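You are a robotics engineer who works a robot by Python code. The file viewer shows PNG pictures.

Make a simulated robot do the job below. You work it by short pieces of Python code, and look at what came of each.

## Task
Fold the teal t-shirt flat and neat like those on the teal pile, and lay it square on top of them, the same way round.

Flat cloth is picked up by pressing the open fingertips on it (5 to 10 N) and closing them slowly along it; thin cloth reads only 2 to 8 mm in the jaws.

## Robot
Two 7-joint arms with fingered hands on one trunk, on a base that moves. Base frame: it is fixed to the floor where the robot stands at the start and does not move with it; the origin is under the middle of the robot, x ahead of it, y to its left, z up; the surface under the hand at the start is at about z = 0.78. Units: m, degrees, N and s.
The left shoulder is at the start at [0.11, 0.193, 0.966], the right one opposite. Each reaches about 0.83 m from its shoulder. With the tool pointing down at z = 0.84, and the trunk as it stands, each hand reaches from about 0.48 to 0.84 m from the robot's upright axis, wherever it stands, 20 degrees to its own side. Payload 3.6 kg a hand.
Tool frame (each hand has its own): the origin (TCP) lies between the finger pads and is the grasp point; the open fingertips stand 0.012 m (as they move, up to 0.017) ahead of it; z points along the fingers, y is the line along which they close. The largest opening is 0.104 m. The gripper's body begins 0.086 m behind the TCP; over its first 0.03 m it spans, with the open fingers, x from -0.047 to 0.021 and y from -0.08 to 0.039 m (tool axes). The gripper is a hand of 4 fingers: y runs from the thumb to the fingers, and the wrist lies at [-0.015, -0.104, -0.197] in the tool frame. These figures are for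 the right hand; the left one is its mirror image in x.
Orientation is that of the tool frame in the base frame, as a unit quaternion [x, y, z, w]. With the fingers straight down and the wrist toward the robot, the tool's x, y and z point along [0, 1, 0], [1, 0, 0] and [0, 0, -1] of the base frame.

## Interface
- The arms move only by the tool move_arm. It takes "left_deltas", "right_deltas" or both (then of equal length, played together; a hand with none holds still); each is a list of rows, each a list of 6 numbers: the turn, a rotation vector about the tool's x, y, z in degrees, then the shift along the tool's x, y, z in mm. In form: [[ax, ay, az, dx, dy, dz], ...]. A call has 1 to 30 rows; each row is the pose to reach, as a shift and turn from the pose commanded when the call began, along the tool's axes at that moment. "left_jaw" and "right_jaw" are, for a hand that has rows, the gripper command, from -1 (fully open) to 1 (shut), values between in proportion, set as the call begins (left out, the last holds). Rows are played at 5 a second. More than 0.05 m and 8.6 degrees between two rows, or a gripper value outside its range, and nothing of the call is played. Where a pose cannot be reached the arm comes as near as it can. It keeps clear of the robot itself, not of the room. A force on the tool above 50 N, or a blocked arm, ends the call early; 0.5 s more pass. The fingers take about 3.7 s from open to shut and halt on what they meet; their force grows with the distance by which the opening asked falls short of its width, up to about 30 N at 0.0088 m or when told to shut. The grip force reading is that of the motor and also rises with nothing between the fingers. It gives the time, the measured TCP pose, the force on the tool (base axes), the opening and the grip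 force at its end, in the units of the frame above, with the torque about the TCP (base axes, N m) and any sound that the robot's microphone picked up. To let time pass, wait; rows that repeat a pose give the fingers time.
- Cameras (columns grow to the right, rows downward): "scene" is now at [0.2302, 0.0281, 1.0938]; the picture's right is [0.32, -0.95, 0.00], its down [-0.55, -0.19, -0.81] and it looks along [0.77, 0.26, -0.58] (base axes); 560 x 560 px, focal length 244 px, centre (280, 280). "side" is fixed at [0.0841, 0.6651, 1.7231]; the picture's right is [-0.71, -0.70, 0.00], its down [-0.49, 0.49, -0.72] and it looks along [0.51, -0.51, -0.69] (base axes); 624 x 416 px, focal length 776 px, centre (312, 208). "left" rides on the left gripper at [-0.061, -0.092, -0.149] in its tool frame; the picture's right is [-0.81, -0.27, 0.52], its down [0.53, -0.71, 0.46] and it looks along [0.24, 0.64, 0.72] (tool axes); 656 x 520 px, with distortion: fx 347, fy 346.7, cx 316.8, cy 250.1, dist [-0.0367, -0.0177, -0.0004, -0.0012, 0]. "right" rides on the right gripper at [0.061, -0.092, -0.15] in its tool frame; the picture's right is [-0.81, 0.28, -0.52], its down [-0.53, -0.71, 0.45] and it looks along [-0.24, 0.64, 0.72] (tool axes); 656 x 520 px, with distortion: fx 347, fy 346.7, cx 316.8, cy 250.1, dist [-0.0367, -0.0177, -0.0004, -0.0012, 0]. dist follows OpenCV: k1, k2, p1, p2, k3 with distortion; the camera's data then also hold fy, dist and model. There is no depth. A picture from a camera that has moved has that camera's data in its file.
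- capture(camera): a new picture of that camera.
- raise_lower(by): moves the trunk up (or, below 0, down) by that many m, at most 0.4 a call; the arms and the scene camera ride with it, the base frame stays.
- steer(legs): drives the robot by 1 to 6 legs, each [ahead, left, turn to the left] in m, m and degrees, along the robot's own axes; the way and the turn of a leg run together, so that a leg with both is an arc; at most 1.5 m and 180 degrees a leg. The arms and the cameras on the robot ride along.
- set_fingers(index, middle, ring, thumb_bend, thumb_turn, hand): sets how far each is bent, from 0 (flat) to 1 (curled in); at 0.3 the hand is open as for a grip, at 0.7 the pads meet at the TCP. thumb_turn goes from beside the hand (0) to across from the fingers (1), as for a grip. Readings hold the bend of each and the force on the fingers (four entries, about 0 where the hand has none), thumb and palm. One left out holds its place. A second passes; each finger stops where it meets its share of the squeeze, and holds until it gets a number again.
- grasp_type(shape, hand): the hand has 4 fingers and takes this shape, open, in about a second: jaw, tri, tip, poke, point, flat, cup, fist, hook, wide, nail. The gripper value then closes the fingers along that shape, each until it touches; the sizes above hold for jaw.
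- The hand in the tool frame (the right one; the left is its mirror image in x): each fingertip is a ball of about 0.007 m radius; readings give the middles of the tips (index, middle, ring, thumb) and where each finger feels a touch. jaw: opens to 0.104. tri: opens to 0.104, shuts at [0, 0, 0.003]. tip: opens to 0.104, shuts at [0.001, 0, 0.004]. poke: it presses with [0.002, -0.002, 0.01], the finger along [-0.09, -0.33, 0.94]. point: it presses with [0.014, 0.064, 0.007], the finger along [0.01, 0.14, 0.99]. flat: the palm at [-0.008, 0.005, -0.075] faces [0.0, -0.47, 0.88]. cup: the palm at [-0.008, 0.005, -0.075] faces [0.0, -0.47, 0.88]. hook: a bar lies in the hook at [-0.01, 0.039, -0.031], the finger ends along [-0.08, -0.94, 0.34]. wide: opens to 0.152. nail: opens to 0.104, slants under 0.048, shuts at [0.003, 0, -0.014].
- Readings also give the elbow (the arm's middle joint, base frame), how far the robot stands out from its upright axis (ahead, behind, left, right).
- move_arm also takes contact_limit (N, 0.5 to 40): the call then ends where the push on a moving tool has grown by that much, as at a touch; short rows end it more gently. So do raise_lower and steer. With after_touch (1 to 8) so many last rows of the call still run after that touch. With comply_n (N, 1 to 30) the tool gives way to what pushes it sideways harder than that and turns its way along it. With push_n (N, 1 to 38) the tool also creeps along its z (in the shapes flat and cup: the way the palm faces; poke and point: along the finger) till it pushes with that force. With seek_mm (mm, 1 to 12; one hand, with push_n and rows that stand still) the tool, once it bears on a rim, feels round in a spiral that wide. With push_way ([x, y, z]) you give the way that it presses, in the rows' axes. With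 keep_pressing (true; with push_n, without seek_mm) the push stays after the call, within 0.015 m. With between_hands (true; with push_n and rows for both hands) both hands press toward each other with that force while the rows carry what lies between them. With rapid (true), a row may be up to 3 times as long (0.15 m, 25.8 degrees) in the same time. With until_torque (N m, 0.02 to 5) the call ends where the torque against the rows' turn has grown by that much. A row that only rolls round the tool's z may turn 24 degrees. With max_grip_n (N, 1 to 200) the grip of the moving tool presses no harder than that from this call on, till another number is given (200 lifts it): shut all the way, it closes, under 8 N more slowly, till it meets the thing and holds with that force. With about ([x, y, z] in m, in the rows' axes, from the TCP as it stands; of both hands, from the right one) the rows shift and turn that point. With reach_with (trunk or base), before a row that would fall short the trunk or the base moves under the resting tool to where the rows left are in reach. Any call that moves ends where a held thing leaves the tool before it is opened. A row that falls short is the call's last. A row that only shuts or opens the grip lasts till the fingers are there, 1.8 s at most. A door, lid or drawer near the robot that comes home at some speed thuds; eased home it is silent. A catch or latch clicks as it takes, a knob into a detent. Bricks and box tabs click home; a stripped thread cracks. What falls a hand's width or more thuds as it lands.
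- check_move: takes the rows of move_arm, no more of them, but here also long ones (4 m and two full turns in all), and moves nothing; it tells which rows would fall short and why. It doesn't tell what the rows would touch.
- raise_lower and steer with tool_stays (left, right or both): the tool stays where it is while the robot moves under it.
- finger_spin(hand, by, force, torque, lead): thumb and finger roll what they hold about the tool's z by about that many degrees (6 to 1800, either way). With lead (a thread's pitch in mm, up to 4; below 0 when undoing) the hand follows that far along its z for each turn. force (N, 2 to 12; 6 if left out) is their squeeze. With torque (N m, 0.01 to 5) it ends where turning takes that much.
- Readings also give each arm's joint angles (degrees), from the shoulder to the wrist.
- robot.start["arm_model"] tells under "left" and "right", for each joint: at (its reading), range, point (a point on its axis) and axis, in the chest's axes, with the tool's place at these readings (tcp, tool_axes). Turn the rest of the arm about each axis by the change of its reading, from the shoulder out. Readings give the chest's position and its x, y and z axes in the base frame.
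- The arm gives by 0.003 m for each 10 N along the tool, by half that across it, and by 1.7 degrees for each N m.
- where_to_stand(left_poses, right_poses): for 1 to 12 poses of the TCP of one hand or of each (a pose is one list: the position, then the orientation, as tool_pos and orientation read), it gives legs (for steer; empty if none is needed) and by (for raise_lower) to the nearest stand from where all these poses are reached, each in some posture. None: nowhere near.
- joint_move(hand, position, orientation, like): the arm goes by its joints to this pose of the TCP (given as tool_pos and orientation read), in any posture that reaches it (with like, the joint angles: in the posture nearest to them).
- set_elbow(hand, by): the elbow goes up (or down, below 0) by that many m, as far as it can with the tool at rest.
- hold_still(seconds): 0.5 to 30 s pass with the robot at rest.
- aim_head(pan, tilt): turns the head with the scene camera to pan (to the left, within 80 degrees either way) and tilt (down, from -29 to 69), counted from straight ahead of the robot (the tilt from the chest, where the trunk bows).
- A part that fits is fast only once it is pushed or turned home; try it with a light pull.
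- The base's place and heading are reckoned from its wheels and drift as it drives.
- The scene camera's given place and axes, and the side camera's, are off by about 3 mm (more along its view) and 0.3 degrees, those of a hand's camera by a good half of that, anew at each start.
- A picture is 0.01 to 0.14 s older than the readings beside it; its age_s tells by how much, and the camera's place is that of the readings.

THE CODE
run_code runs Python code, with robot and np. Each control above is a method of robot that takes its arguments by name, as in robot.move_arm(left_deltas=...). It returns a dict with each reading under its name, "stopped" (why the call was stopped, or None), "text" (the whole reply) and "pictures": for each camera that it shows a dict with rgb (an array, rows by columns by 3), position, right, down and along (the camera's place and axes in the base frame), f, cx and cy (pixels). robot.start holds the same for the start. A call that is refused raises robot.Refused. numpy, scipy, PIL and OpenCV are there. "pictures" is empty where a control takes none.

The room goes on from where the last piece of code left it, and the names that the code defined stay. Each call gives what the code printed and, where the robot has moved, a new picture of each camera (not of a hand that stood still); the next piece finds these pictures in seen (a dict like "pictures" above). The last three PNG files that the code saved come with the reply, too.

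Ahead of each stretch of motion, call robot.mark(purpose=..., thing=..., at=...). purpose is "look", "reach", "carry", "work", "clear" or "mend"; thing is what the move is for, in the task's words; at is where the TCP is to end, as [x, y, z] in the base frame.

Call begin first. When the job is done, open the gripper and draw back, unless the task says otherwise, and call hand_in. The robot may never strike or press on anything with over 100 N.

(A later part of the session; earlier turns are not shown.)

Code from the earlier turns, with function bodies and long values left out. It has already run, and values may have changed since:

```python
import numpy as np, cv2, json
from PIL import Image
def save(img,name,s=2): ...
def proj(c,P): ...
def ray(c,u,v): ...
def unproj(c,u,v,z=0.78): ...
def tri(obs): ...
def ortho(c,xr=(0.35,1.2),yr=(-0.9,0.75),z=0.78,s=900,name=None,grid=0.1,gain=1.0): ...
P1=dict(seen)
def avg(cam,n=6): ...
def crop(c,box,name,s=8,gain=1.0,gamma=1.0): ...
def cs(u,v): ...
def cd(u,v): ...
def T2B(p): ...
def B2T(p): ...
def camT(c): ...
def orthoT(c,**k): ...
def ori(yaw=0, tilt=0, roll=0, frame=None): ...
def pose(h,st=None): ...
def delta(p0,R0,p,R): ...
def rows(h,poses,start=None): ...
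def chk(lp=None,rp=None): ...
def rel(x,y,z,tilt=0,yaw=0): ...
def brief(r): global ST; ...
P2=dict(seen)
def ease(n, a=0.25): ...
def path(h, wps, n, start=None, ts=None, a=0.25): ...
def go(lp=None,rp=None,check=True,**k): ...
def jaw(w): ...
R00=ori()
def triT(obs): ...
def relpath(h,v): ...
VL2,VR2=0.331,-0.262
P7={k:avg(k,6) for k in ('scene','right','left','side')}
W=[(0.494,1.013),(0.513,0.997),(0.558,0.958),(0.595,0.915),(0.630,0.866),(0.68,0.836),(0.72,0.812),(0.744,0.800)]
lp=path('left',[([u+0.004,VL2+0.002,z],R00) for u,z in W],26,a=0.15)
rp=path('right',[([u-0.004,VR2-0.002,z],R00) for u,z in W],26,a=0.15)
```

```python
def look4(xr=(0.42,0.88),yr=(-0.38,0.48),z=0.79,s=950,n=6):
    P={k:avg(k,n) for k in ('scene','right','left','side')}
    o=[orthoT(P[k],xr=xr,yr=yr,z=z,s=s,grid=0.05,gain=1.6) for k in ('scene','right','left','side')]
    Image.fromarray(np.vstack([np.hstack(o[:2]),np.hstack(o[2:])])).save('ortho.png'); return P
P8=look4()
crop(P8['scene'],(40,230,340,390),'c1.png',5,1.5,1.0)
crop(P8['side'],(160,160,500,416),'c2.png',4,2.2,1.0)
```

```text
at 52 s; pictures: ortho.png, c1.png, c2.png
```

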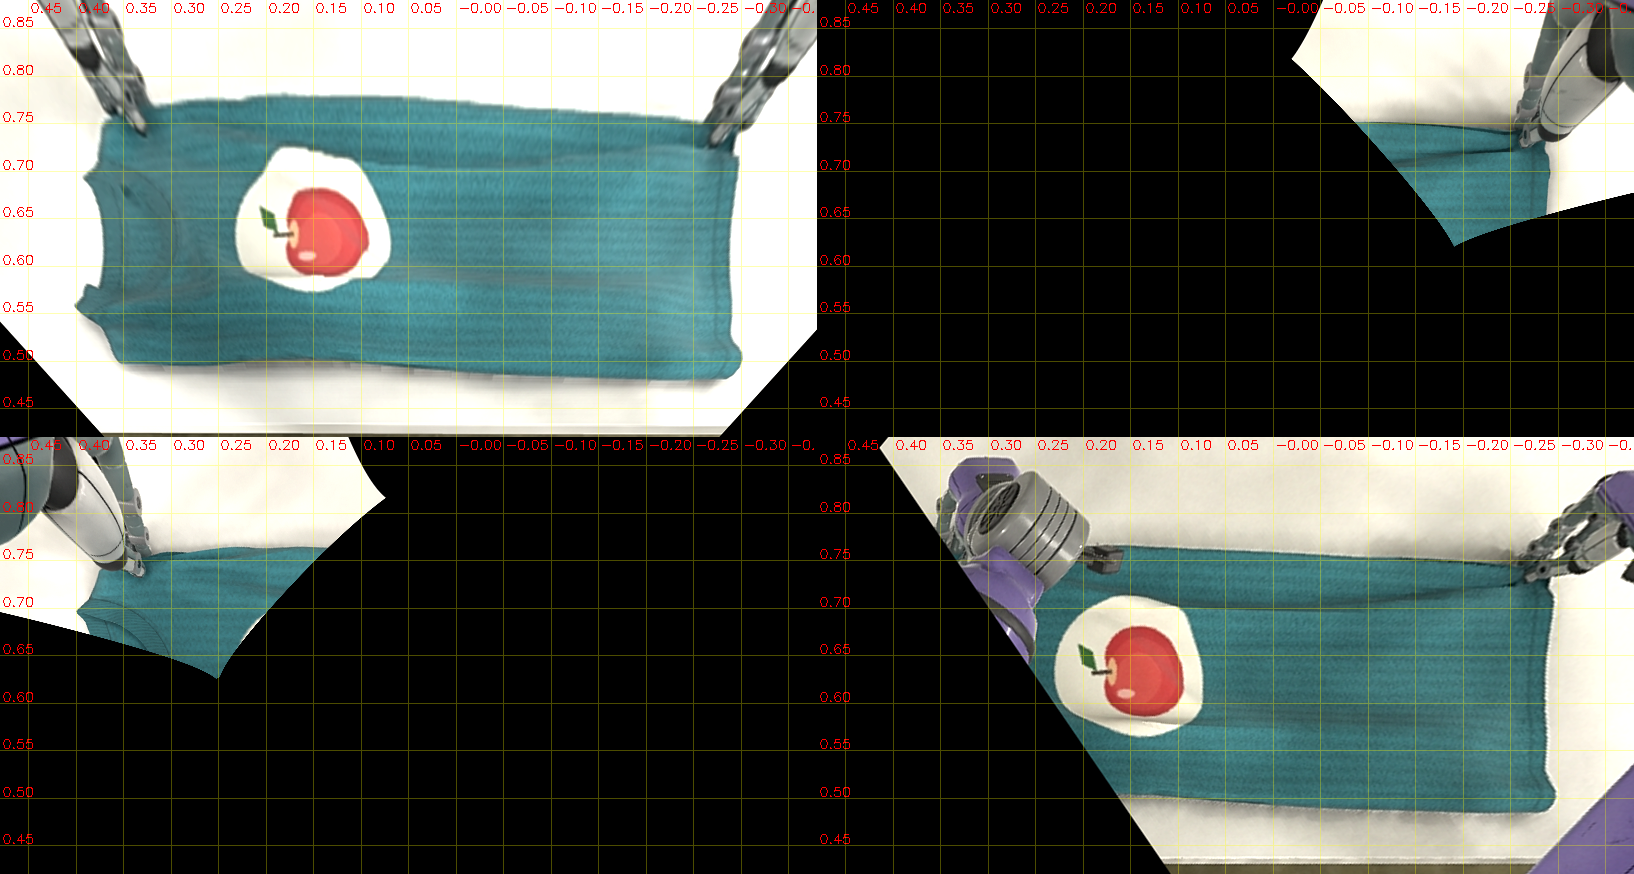

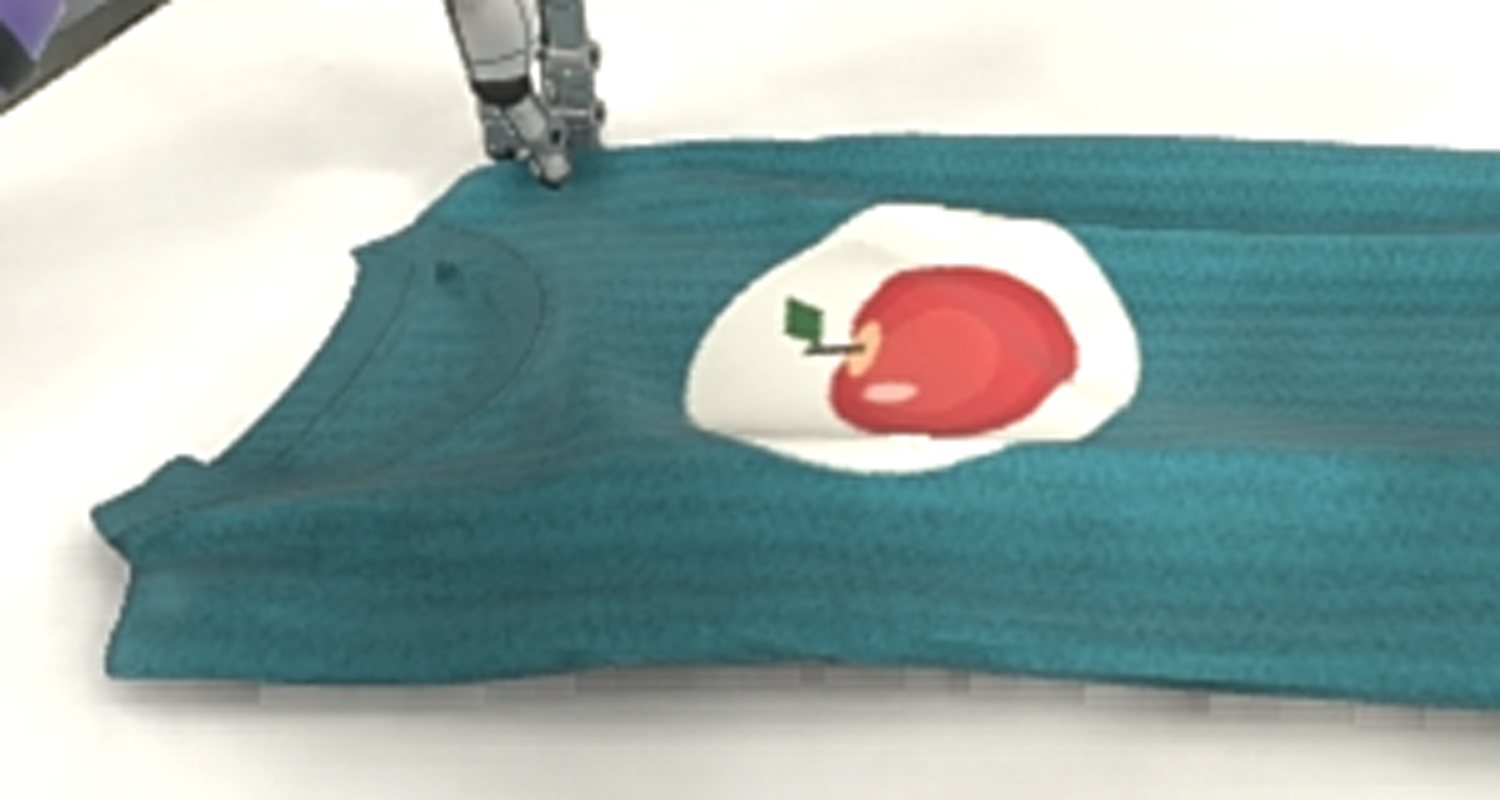

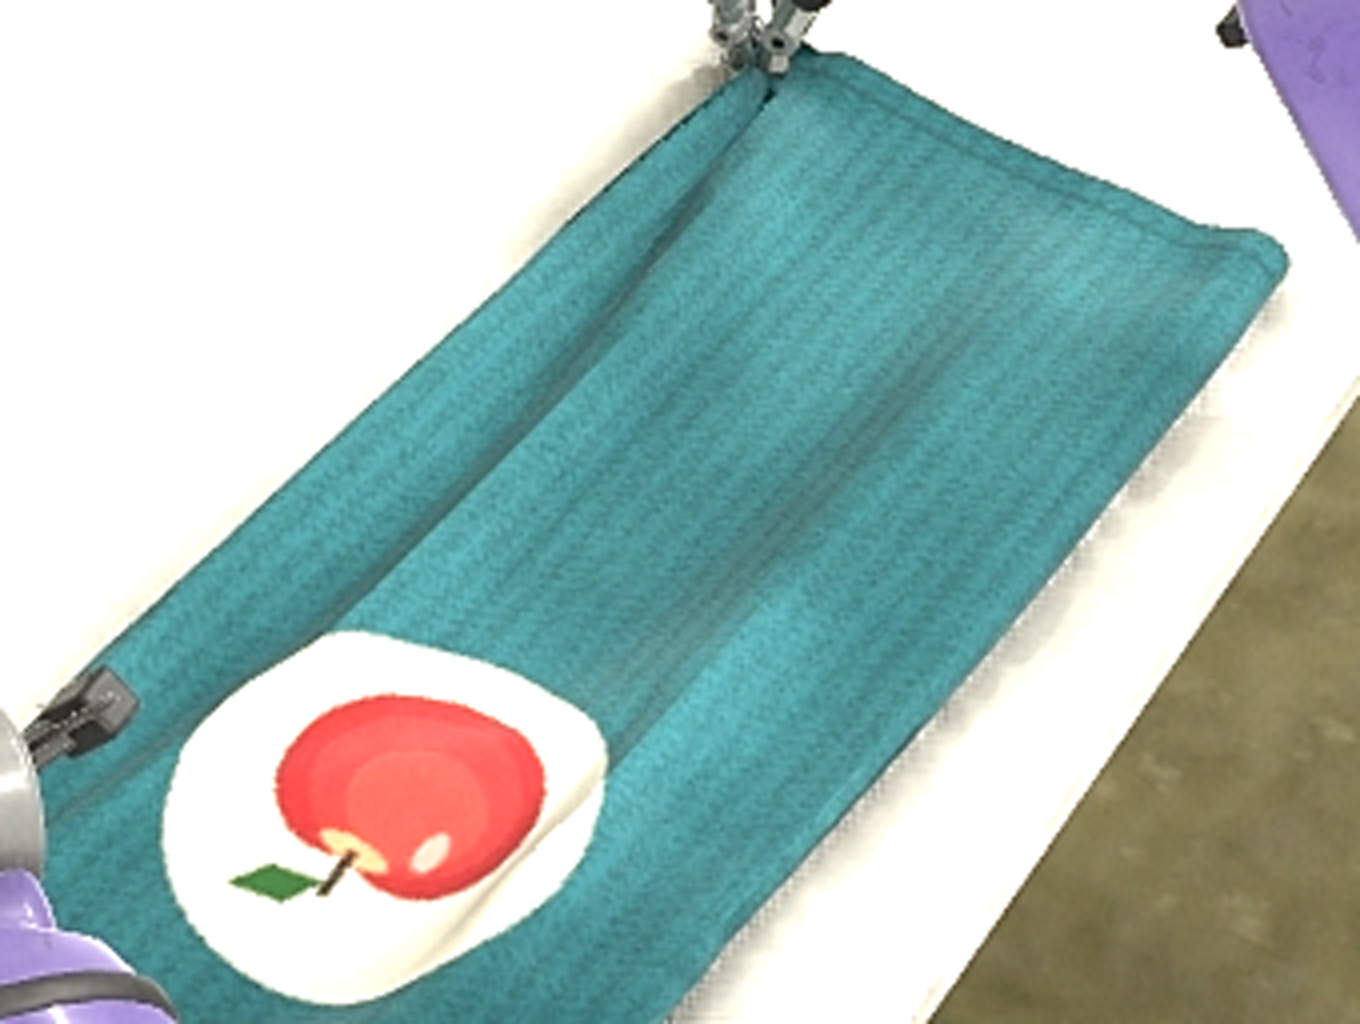

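```python
def cc(box,s): return lambda u,v:(box[0]+(u+.5)/s-.5,box[1]+(v+.5)/s-.5)
a=cc((40,230),5); b=cc((160,160),4)
for nm,p,q in (('leaf tip',(787,297),(230,881)),('stem end',(806,352),(320,894)),('highlight',(890,391),(430,851)),('stem base',(862,348),(352,853))):
    print(nm,triT([(P8['scene'],*a(*p)),(P8['side'],*b(*q))]))
# reference: same features while the shirt lay flat
crop(P2['scene'],(190,225,280,275),'c1.png',14,1.3); crop(P2['side'],(95,260,225,365),'c2.png',9,1.6)
# height sweep of the print outline
def sweep(Pa,Pb,zs,xr,yr,s=2500):
    out=[]
    for z in zs:
        A=orthoT(Pa,xr=xr,yr=yr,z=z,s=s,grid=0)[...,0].astype(float);B=orthoT(Pb,xr=xr,yr=yr,z=z,s=s,grid=0)[...,0].astype(float)
        A=(A-A.min())/(np.percentile(A,95)-A.min());B=(B-B.min())/(np.percentile(B,95)-B.min())
        o=(np.clip(np.stack([A,B,B],-1),0,1)*255).astype(np.uint8).copy(); cv2.putText(o,'%.3f'%z,(5,20),0,0.7,(255,255,0),2); out.append(o)
    return out
o=sweep(P8['scene'],P8['side'],[0.785,0.79,0.795,0.80,0.805,0.81],(0.53,0.74),(0.05,0.26))
Image.fromarray(np.vstack([np.hstack(o[:3]),np.hstack(o[3:])])).save('c3.png')
```

```text
leaf tip (array([0.6597, 0.2054, 0.7928]), [array([ 0. , -0.1]), array([-0. ,  0.1])])
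stem end (array([0.6309, 0.191 , 0.791 ]), [array([ 0.1, -0.2]), array([0.1, 0.2])])
highlight (array([0.6092, 0.1557, 0.7923]), [array([ 0.1, -0.2]), array([0. , 0.2])])
stem base (array([0.6324, 0.171 , 0.791 ]), [array([-0.,  0.]), array([-0., -0.])])
at 52 s; pictures: c1.png, c2.png, c3.png
```

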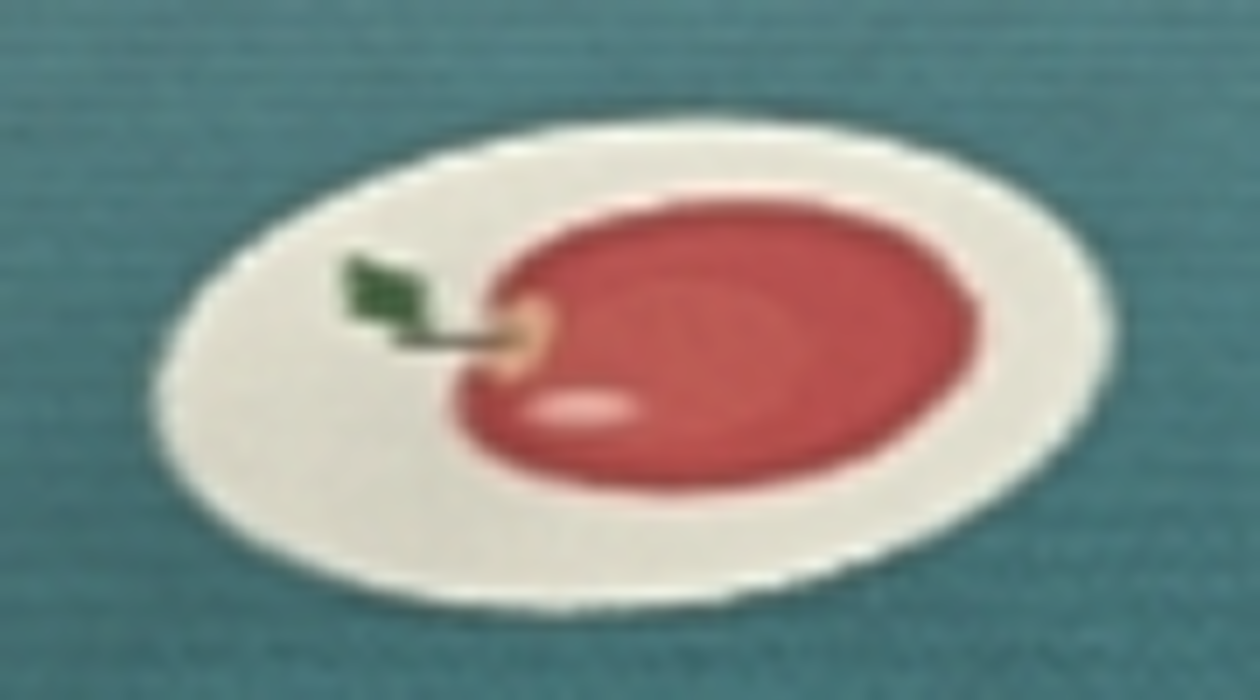

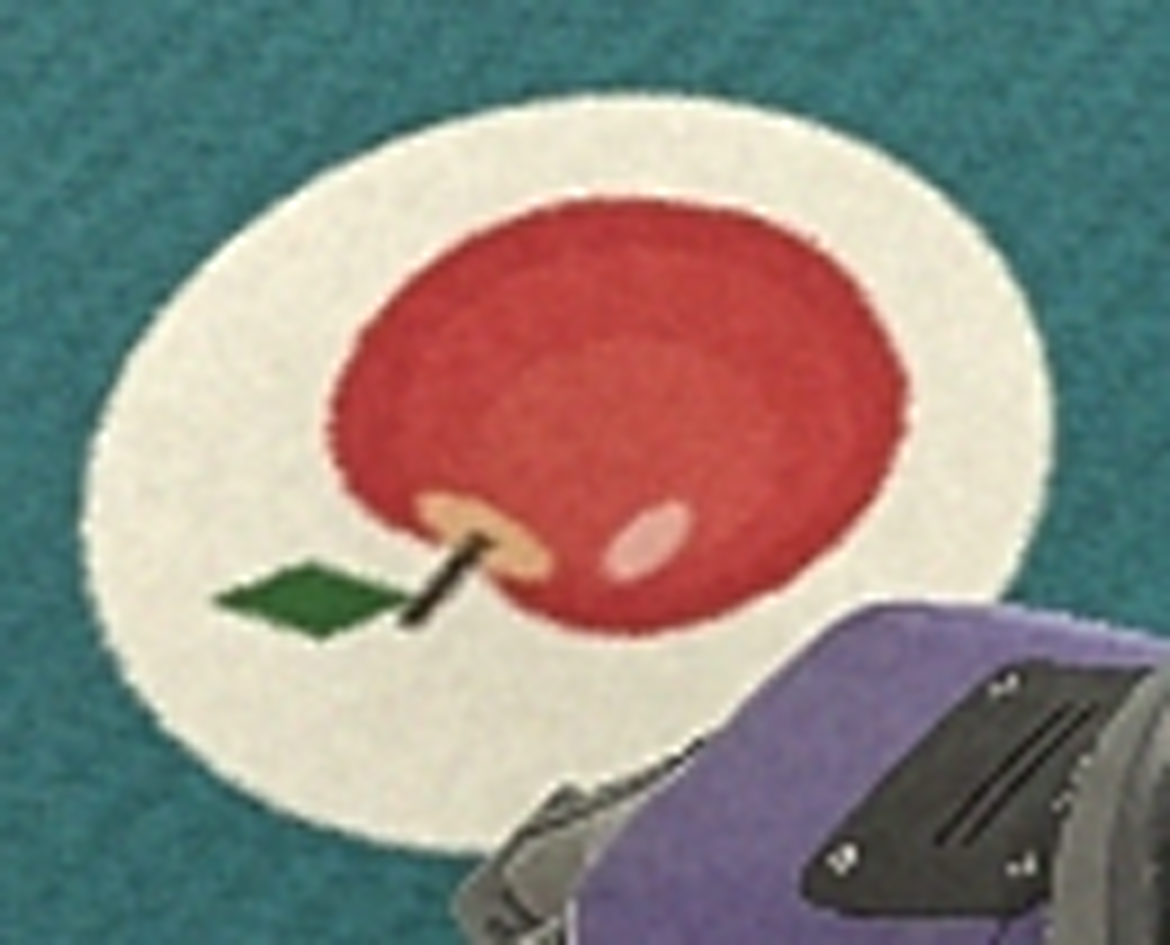

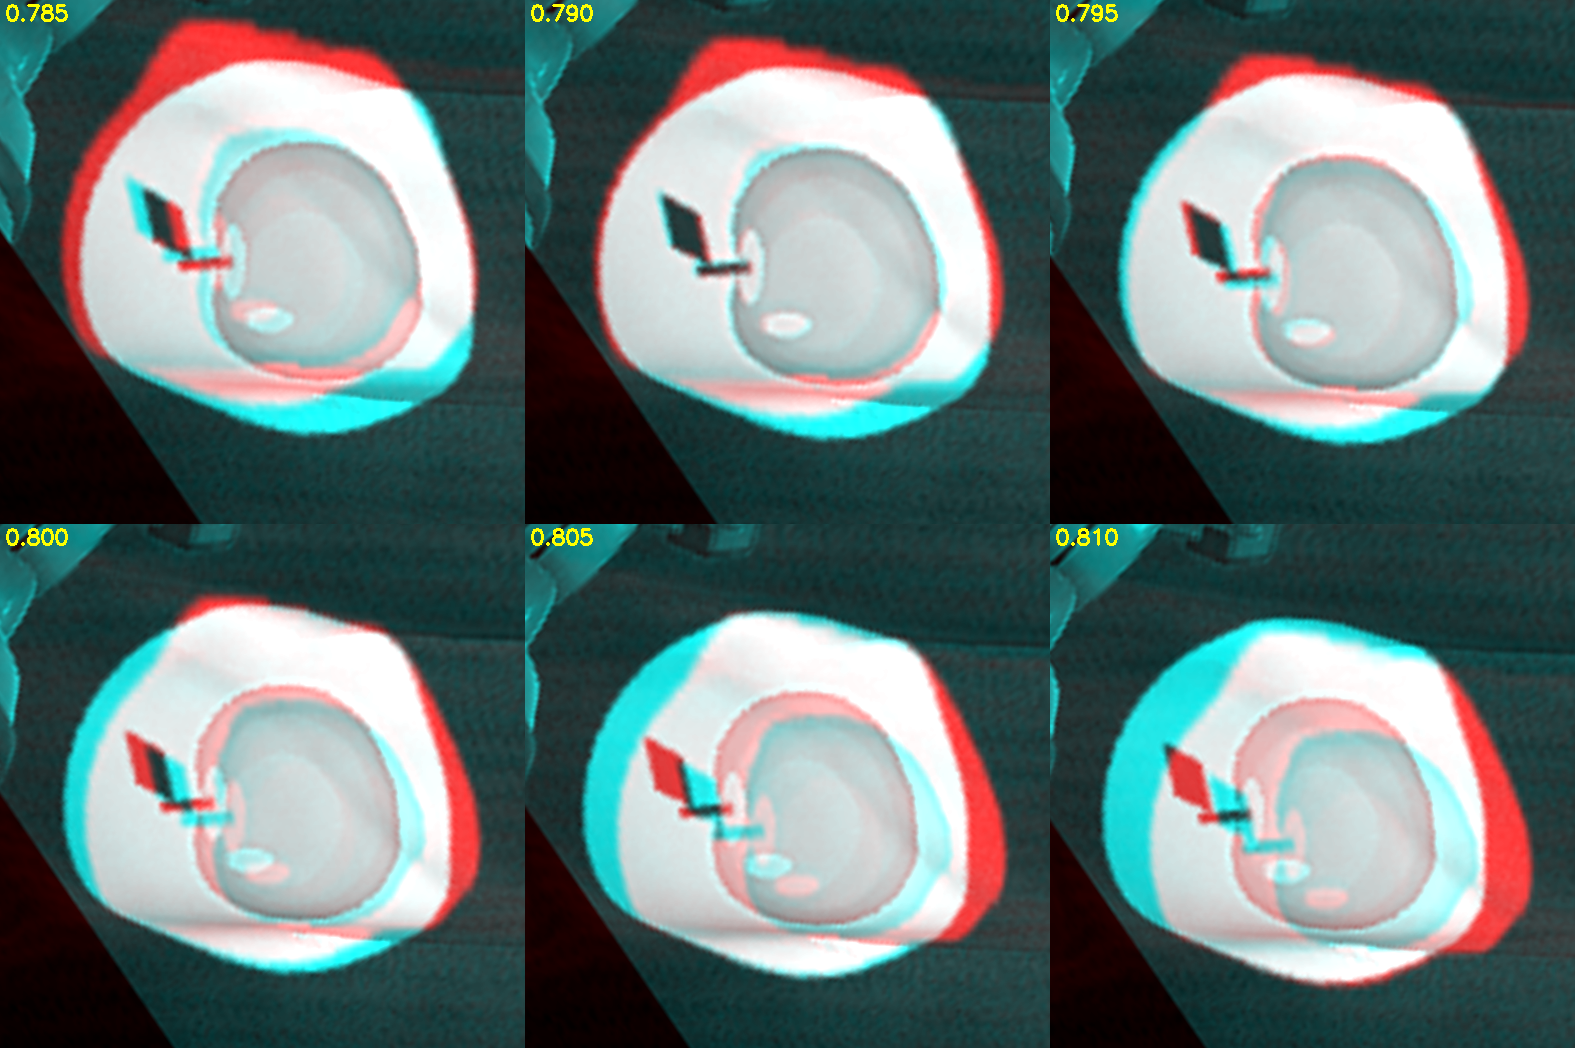

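```python
lp=path('left',[([0.762,VL2+0.002,0.804],R00)],5)
rp=path('right',[([0.747,VR2-0.002,0.803],R00)],5)
r=go(lp,rp)
P9=look4()
```

```text
t 53.5 stopped None
left T [0.7621 0.3327 0.8039] zT [ 0.  0. -1.] yT [ 1. -0.  0.] F [-0.8 -1.3  0.6] w 0.0 g 29.8 ff [0.0, 0.0, 0.0, 0.0, 0.0, 0.0]
    q [118.6, 49.9, -66.9, 81.6, 62.5, -70.9, 30.1] elbowT [0.398 0.46  0.939]
right T [ 0.7469 -0.2641  0.8021] zT [-0.  0. -1.] yT [ 1. -0. -0.] F [-0.3  0.7  0.3] w 0.0 g 30.0 ff [0.0, 0.1, 0.1, 0.0, 0.0, 0.0]
    q [122.2, 55.1, -73.6, 84.1, 67.0, -67.5, 30.2] elbowT [ 0.378 -0.386  0.953]
baseT [0.067 0.043] 0.2 chest [0.163 0.046 0.983]
  >> left joints allow a turn about the tool's z of: [70.0, -100.0]
  >> right joints allow a turn about the tool's z of: [110.0, -70.0]
at 54 s; pictures: scene, right, left, side, ortho.png
```

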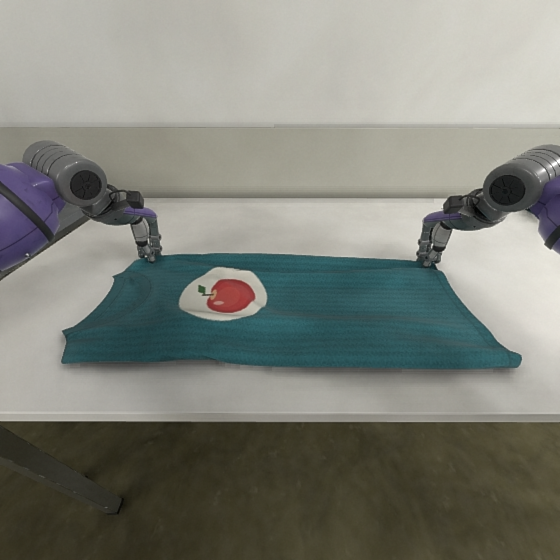

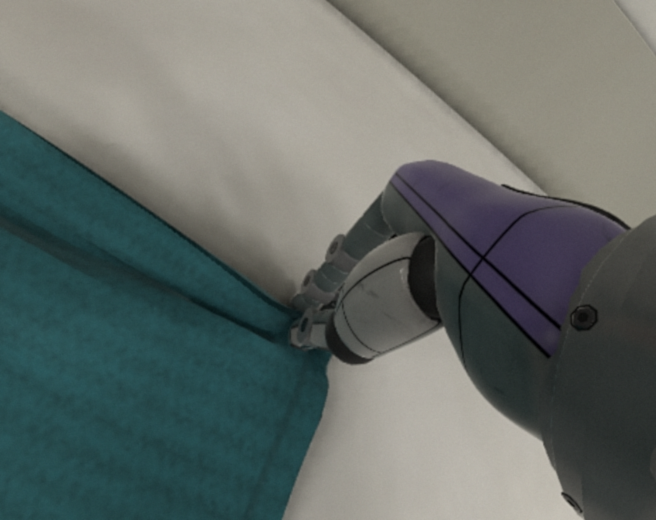

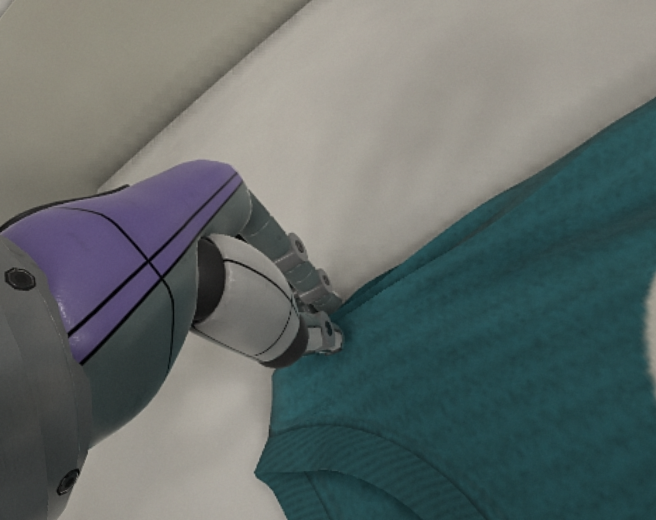

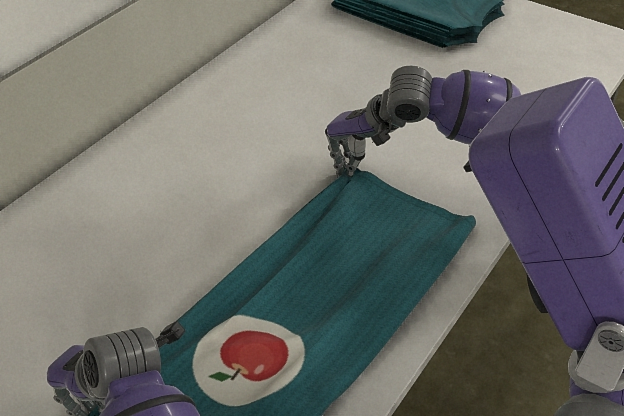

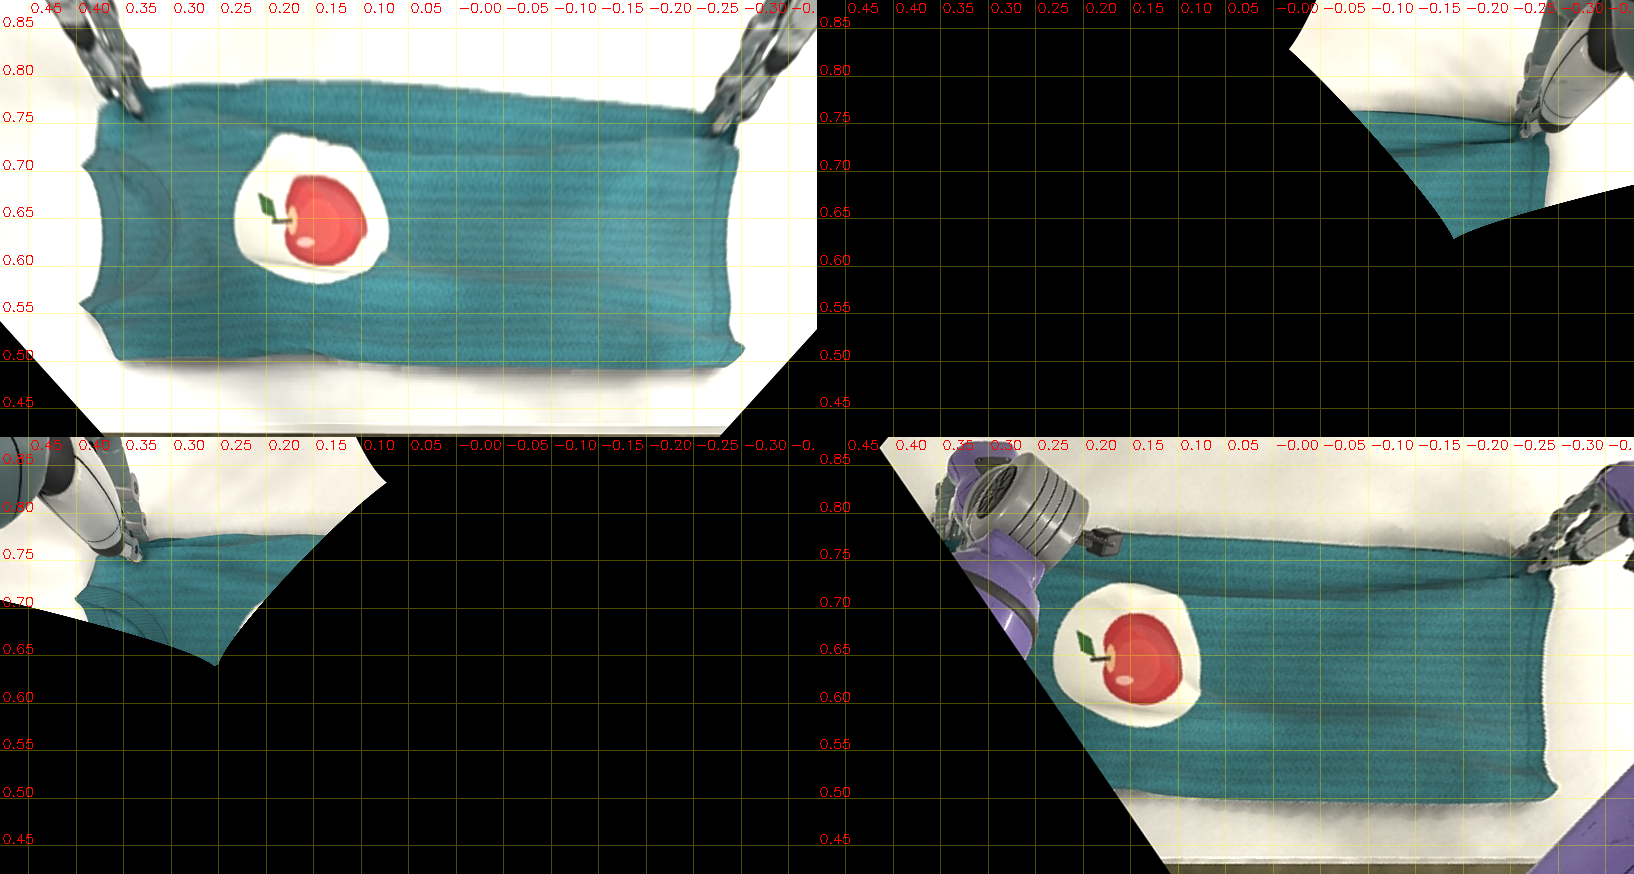

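```python
robot.mark(purpose='clear',thing='teal t-shirt, far fold',at=list(T2B([0.775,VL2,0.90])))
def relpath2(h):
    p=B2T(pose(h)[0])
    W=[(0.022*(i+1)/9,0.002*(i+1)/9) for i in range(9)]+[(0.024,0.009),(0.025,0.024),(0.024,0.046),(0.021,0.07),(0.017,0.089),(0.014,0.097)]
    return [(T2B(p+[du,0,dz]),R00) for du,dz in W]
r=go(relpath2('left'),relpath2('right'),left_jaw=jaw(0.06),right_jaw=jaw(0.06))
P10=look4()
```

```text
t 57.0 stopped None
left T [0.776  0.3336 0.9005] zT [ 0. -0. -1.] yT [ 1. -0.  0.] F [-0.3 -0.1  0. ] w 0.0597 g 0.0 ff [0.0, 0.0, 0.1, 0.0, 0.0, 0.0]
    q [130.3, 44.4, -65.4, 71.7, 66.7, -80.1, 23.7] elbowT [0.42  0.438 0.984]
right T [ 0.7606 -0.2641  0.8994] zT [ 0.01  0.   -1.  ] yT [1.   0.   0.01] F [ 0.4 -0.2  0. ] w 0.0595 g 0.1 ff [0.0, 0.2, 0.1, 0.0, 0.1, 0.0]
    q [133.1, 49.8, -71.0, 75.1, 71.5, -77.2, 23.5] elbowT [ 0.399 -0.367  0.992]
baseT [0.067 0.043] 0.2 chest [0.163 0.047 0.981]
  >> left joints allow a turn about the tool's z of: [60.0, -90.0]
  >> right joints allow a turn about the tool's z of: [100.0, -60.0]
at 57 s; pictures: scene, right, left, side, ortho.png
```

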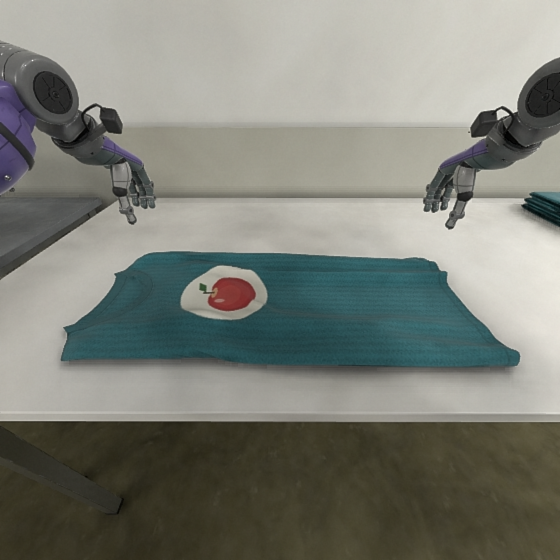

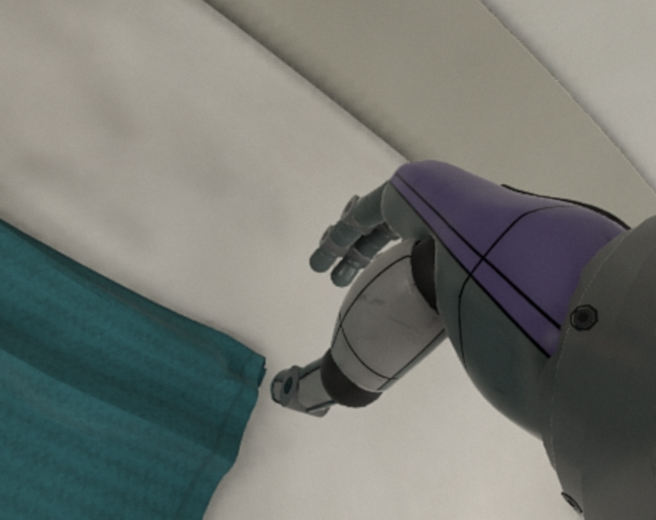

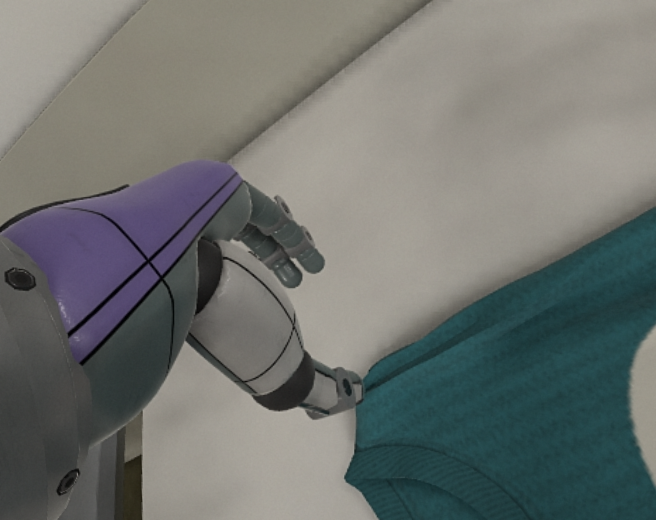

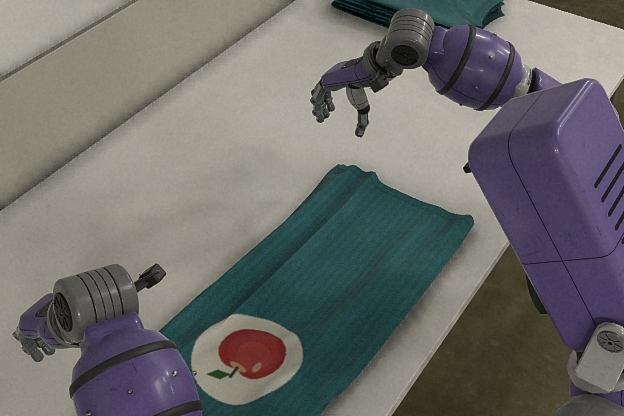

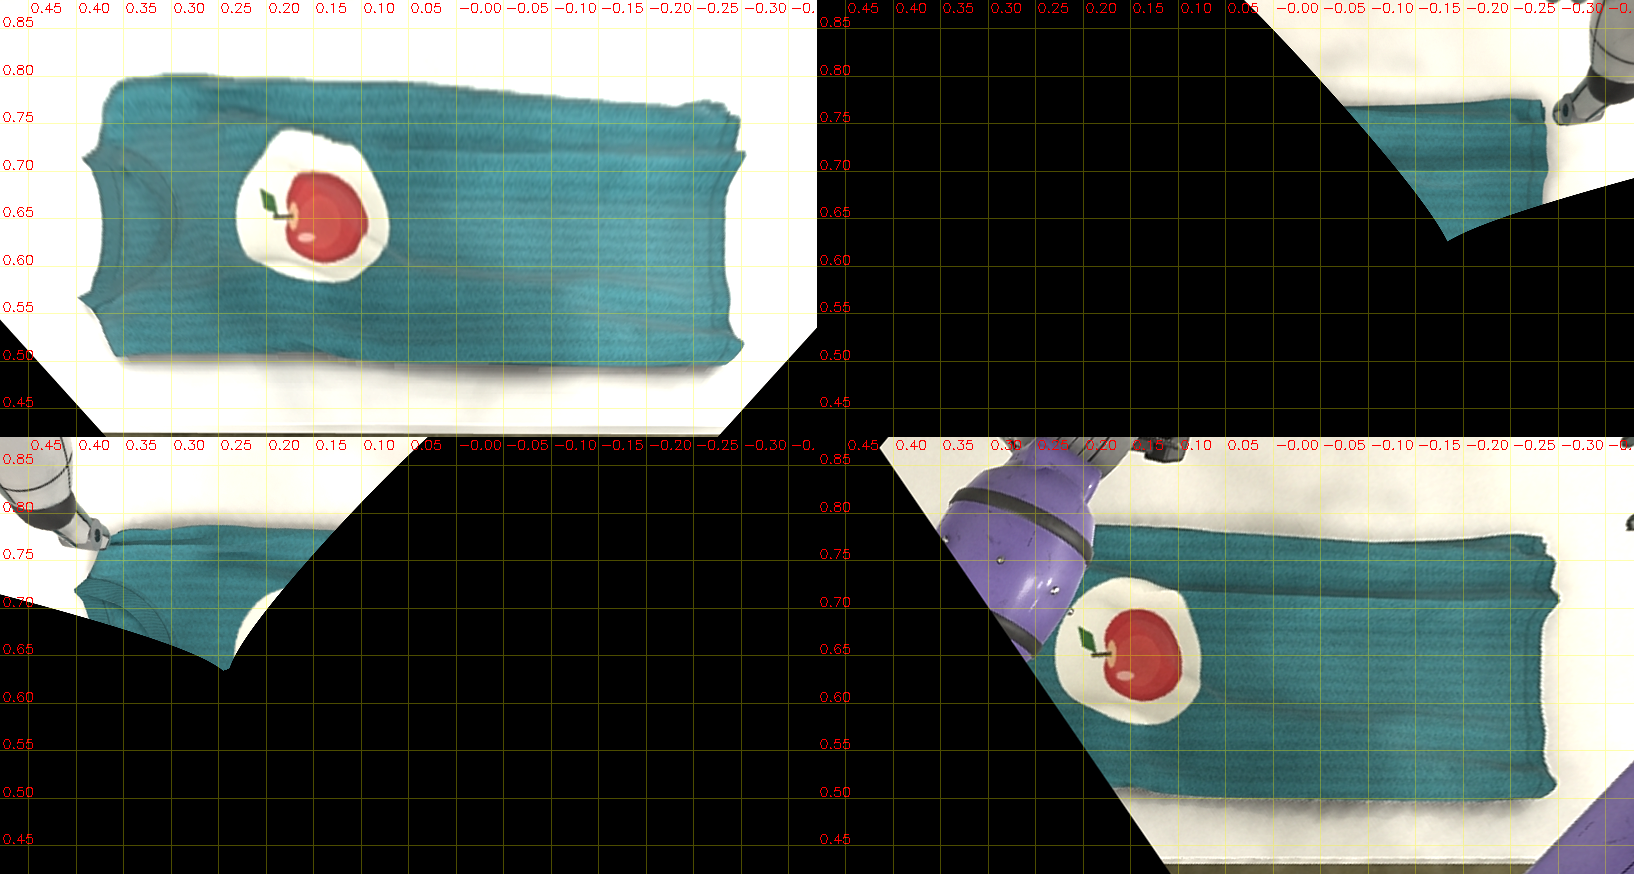

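```python
crop(P10['side'],(290,150,490,270),'c1.png',7,2.2,1.0)
crop(P10['scene'],(330,240,540,380),'c2.png',7,1.6,1.0)
crop(P10['right'],(0,200,330,520),'c3.png',3.5,2.2,1.0)
a=cc((290,150),7); b=cc((330,240),7)
print(triT([(P10['side'],373,171),(P10['scene'],447,272),(P10['right'],235,462)]))
```

```text
(array([ 0.6996, -0.2876,  0.8042]), [array([1.6, 0.7]), array([-1.8, -0.7]), array([ 3.2, -0. ])])
at 57 s; pictures: c1.png, c2.png, c3.png
```

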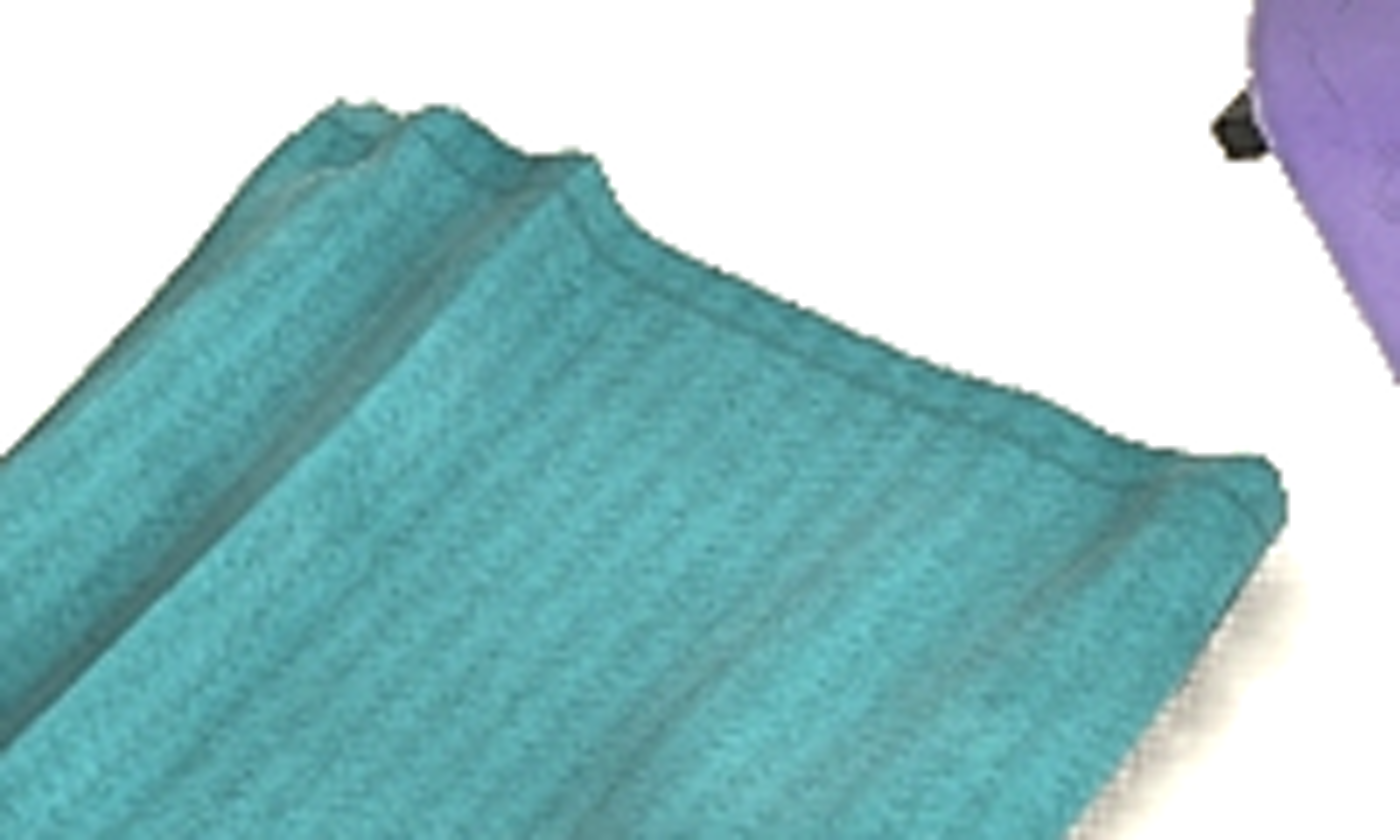

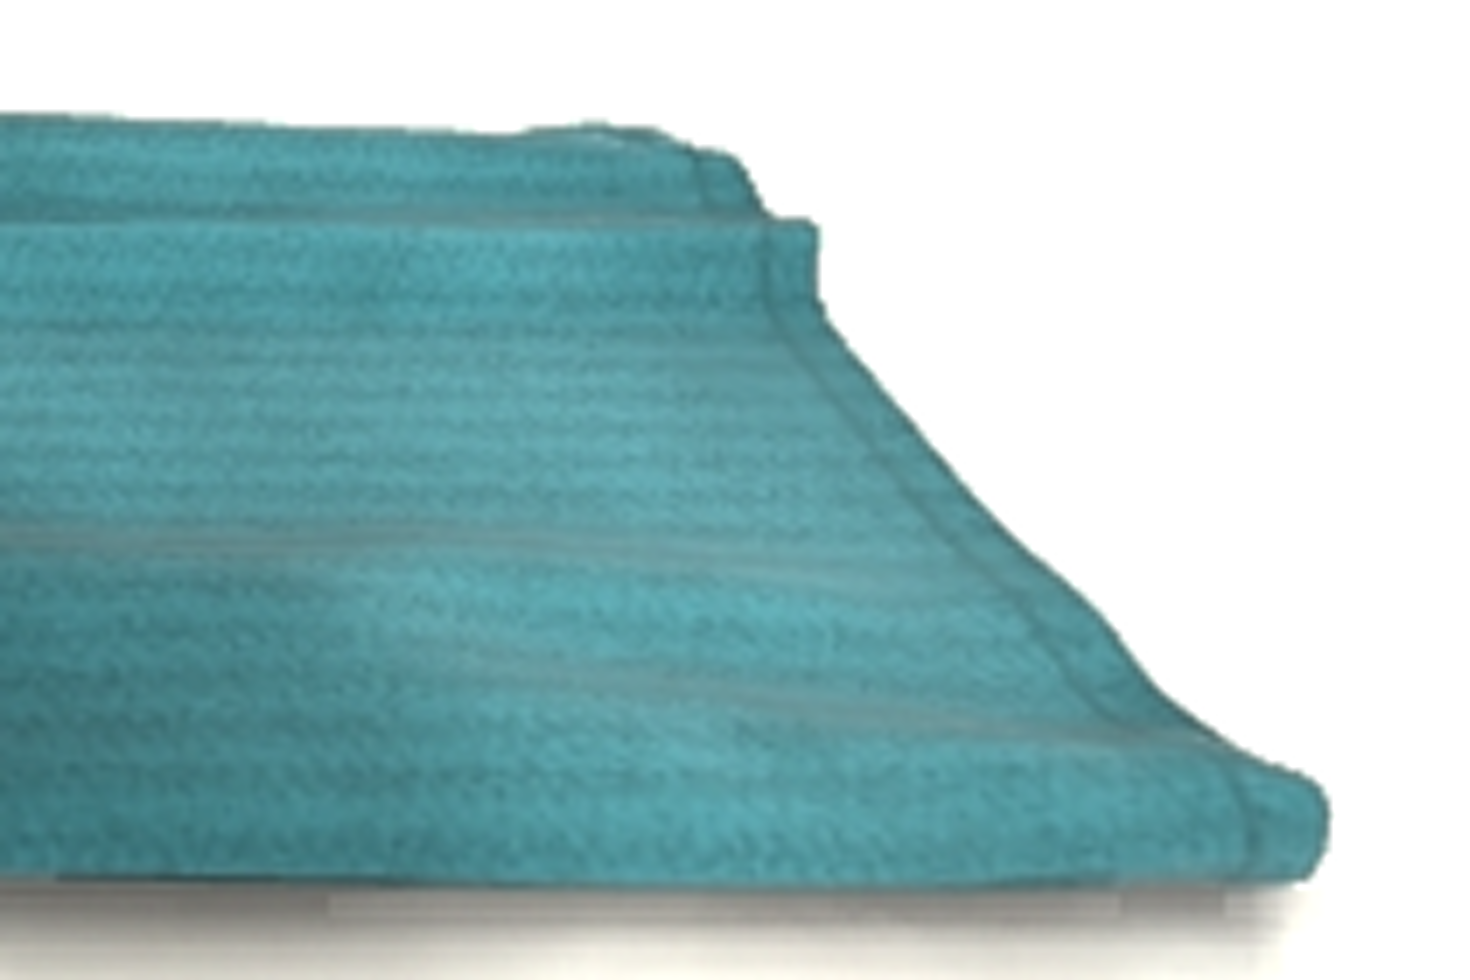

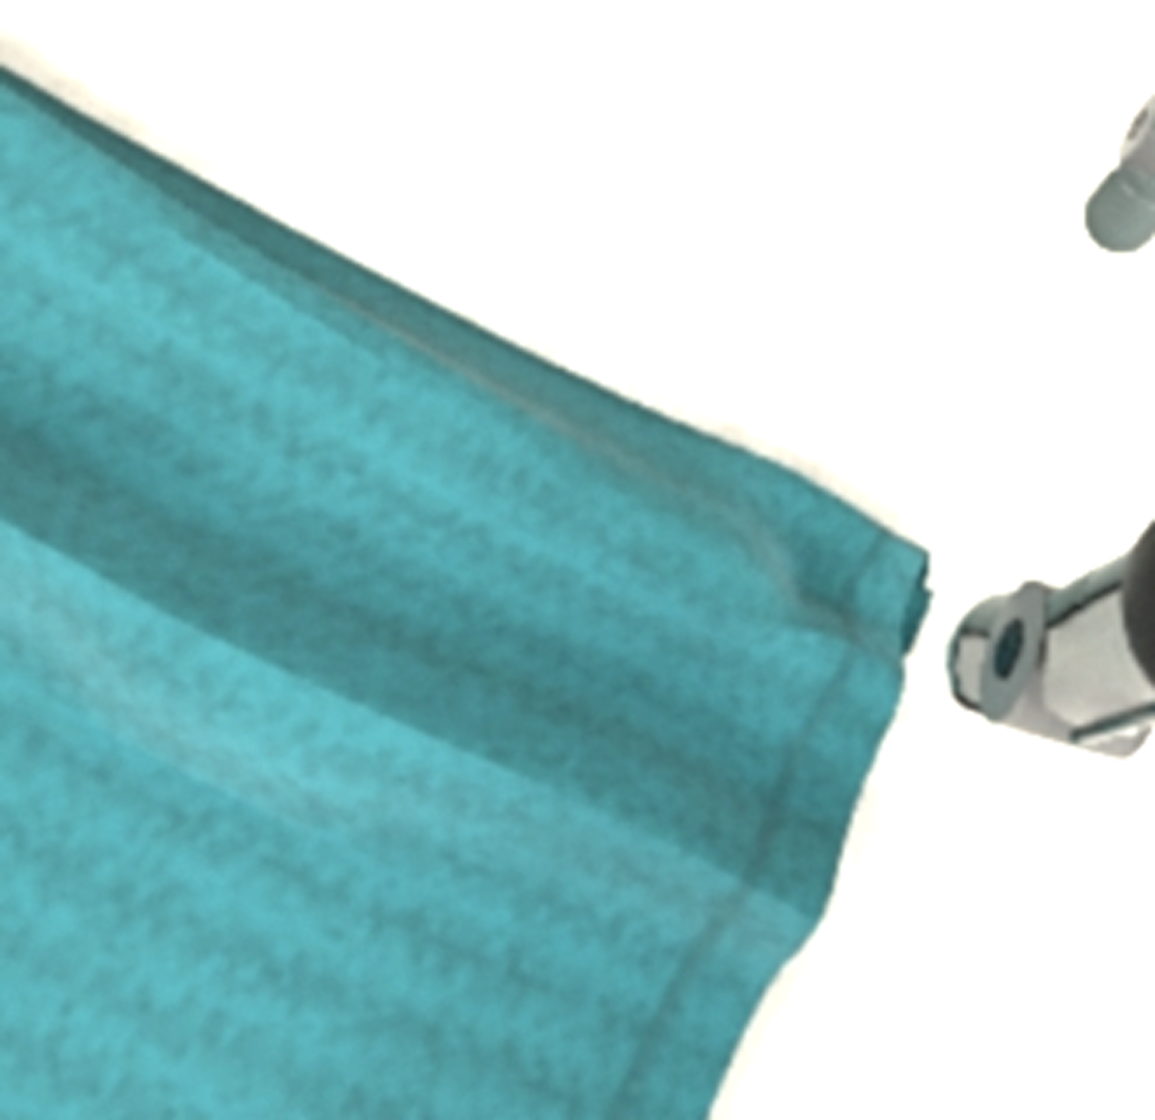

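```python
print('leg foot',triT([(P1['scene'],369,372),(P1['side'],552,270)]), B2T(unproj(P1['scene'],369,372,0.0)),B2T(unproj(P1['side'],552,270,0.0)))
print('table corner',B2T(unproj(P1['scene'],424,231,0.78)))
print('left leg foot',B2T(unproj(P2['scene'],115,510,0.0)))
robot.mark(purpose='look',thing='own base and the table edge',at=list(pose('left')[0]))
r=robot.aim_head(pan=0,tilt=69); ST=dict(r)
print(r['stands out'],r['trunk travel left (down, up)'])
```

```text
leg foot (array([ 0.4868, -1.1006, -0.0911]), [array([-0.3, -0.9]), array([0.6, 1.4])]) [ 0.4618 -1.0194  0.    ] [ 0.4761 -1.0176 -0.    ]
table corner [ 0.4315 -1.0654  0.78  ]
left leg foot [0.4683 0.5886 0.    ]
[0.78, 0.3, 0.46, 0.48] [-0.199, 0.338]
at 58 s; pictures: scene, side
```

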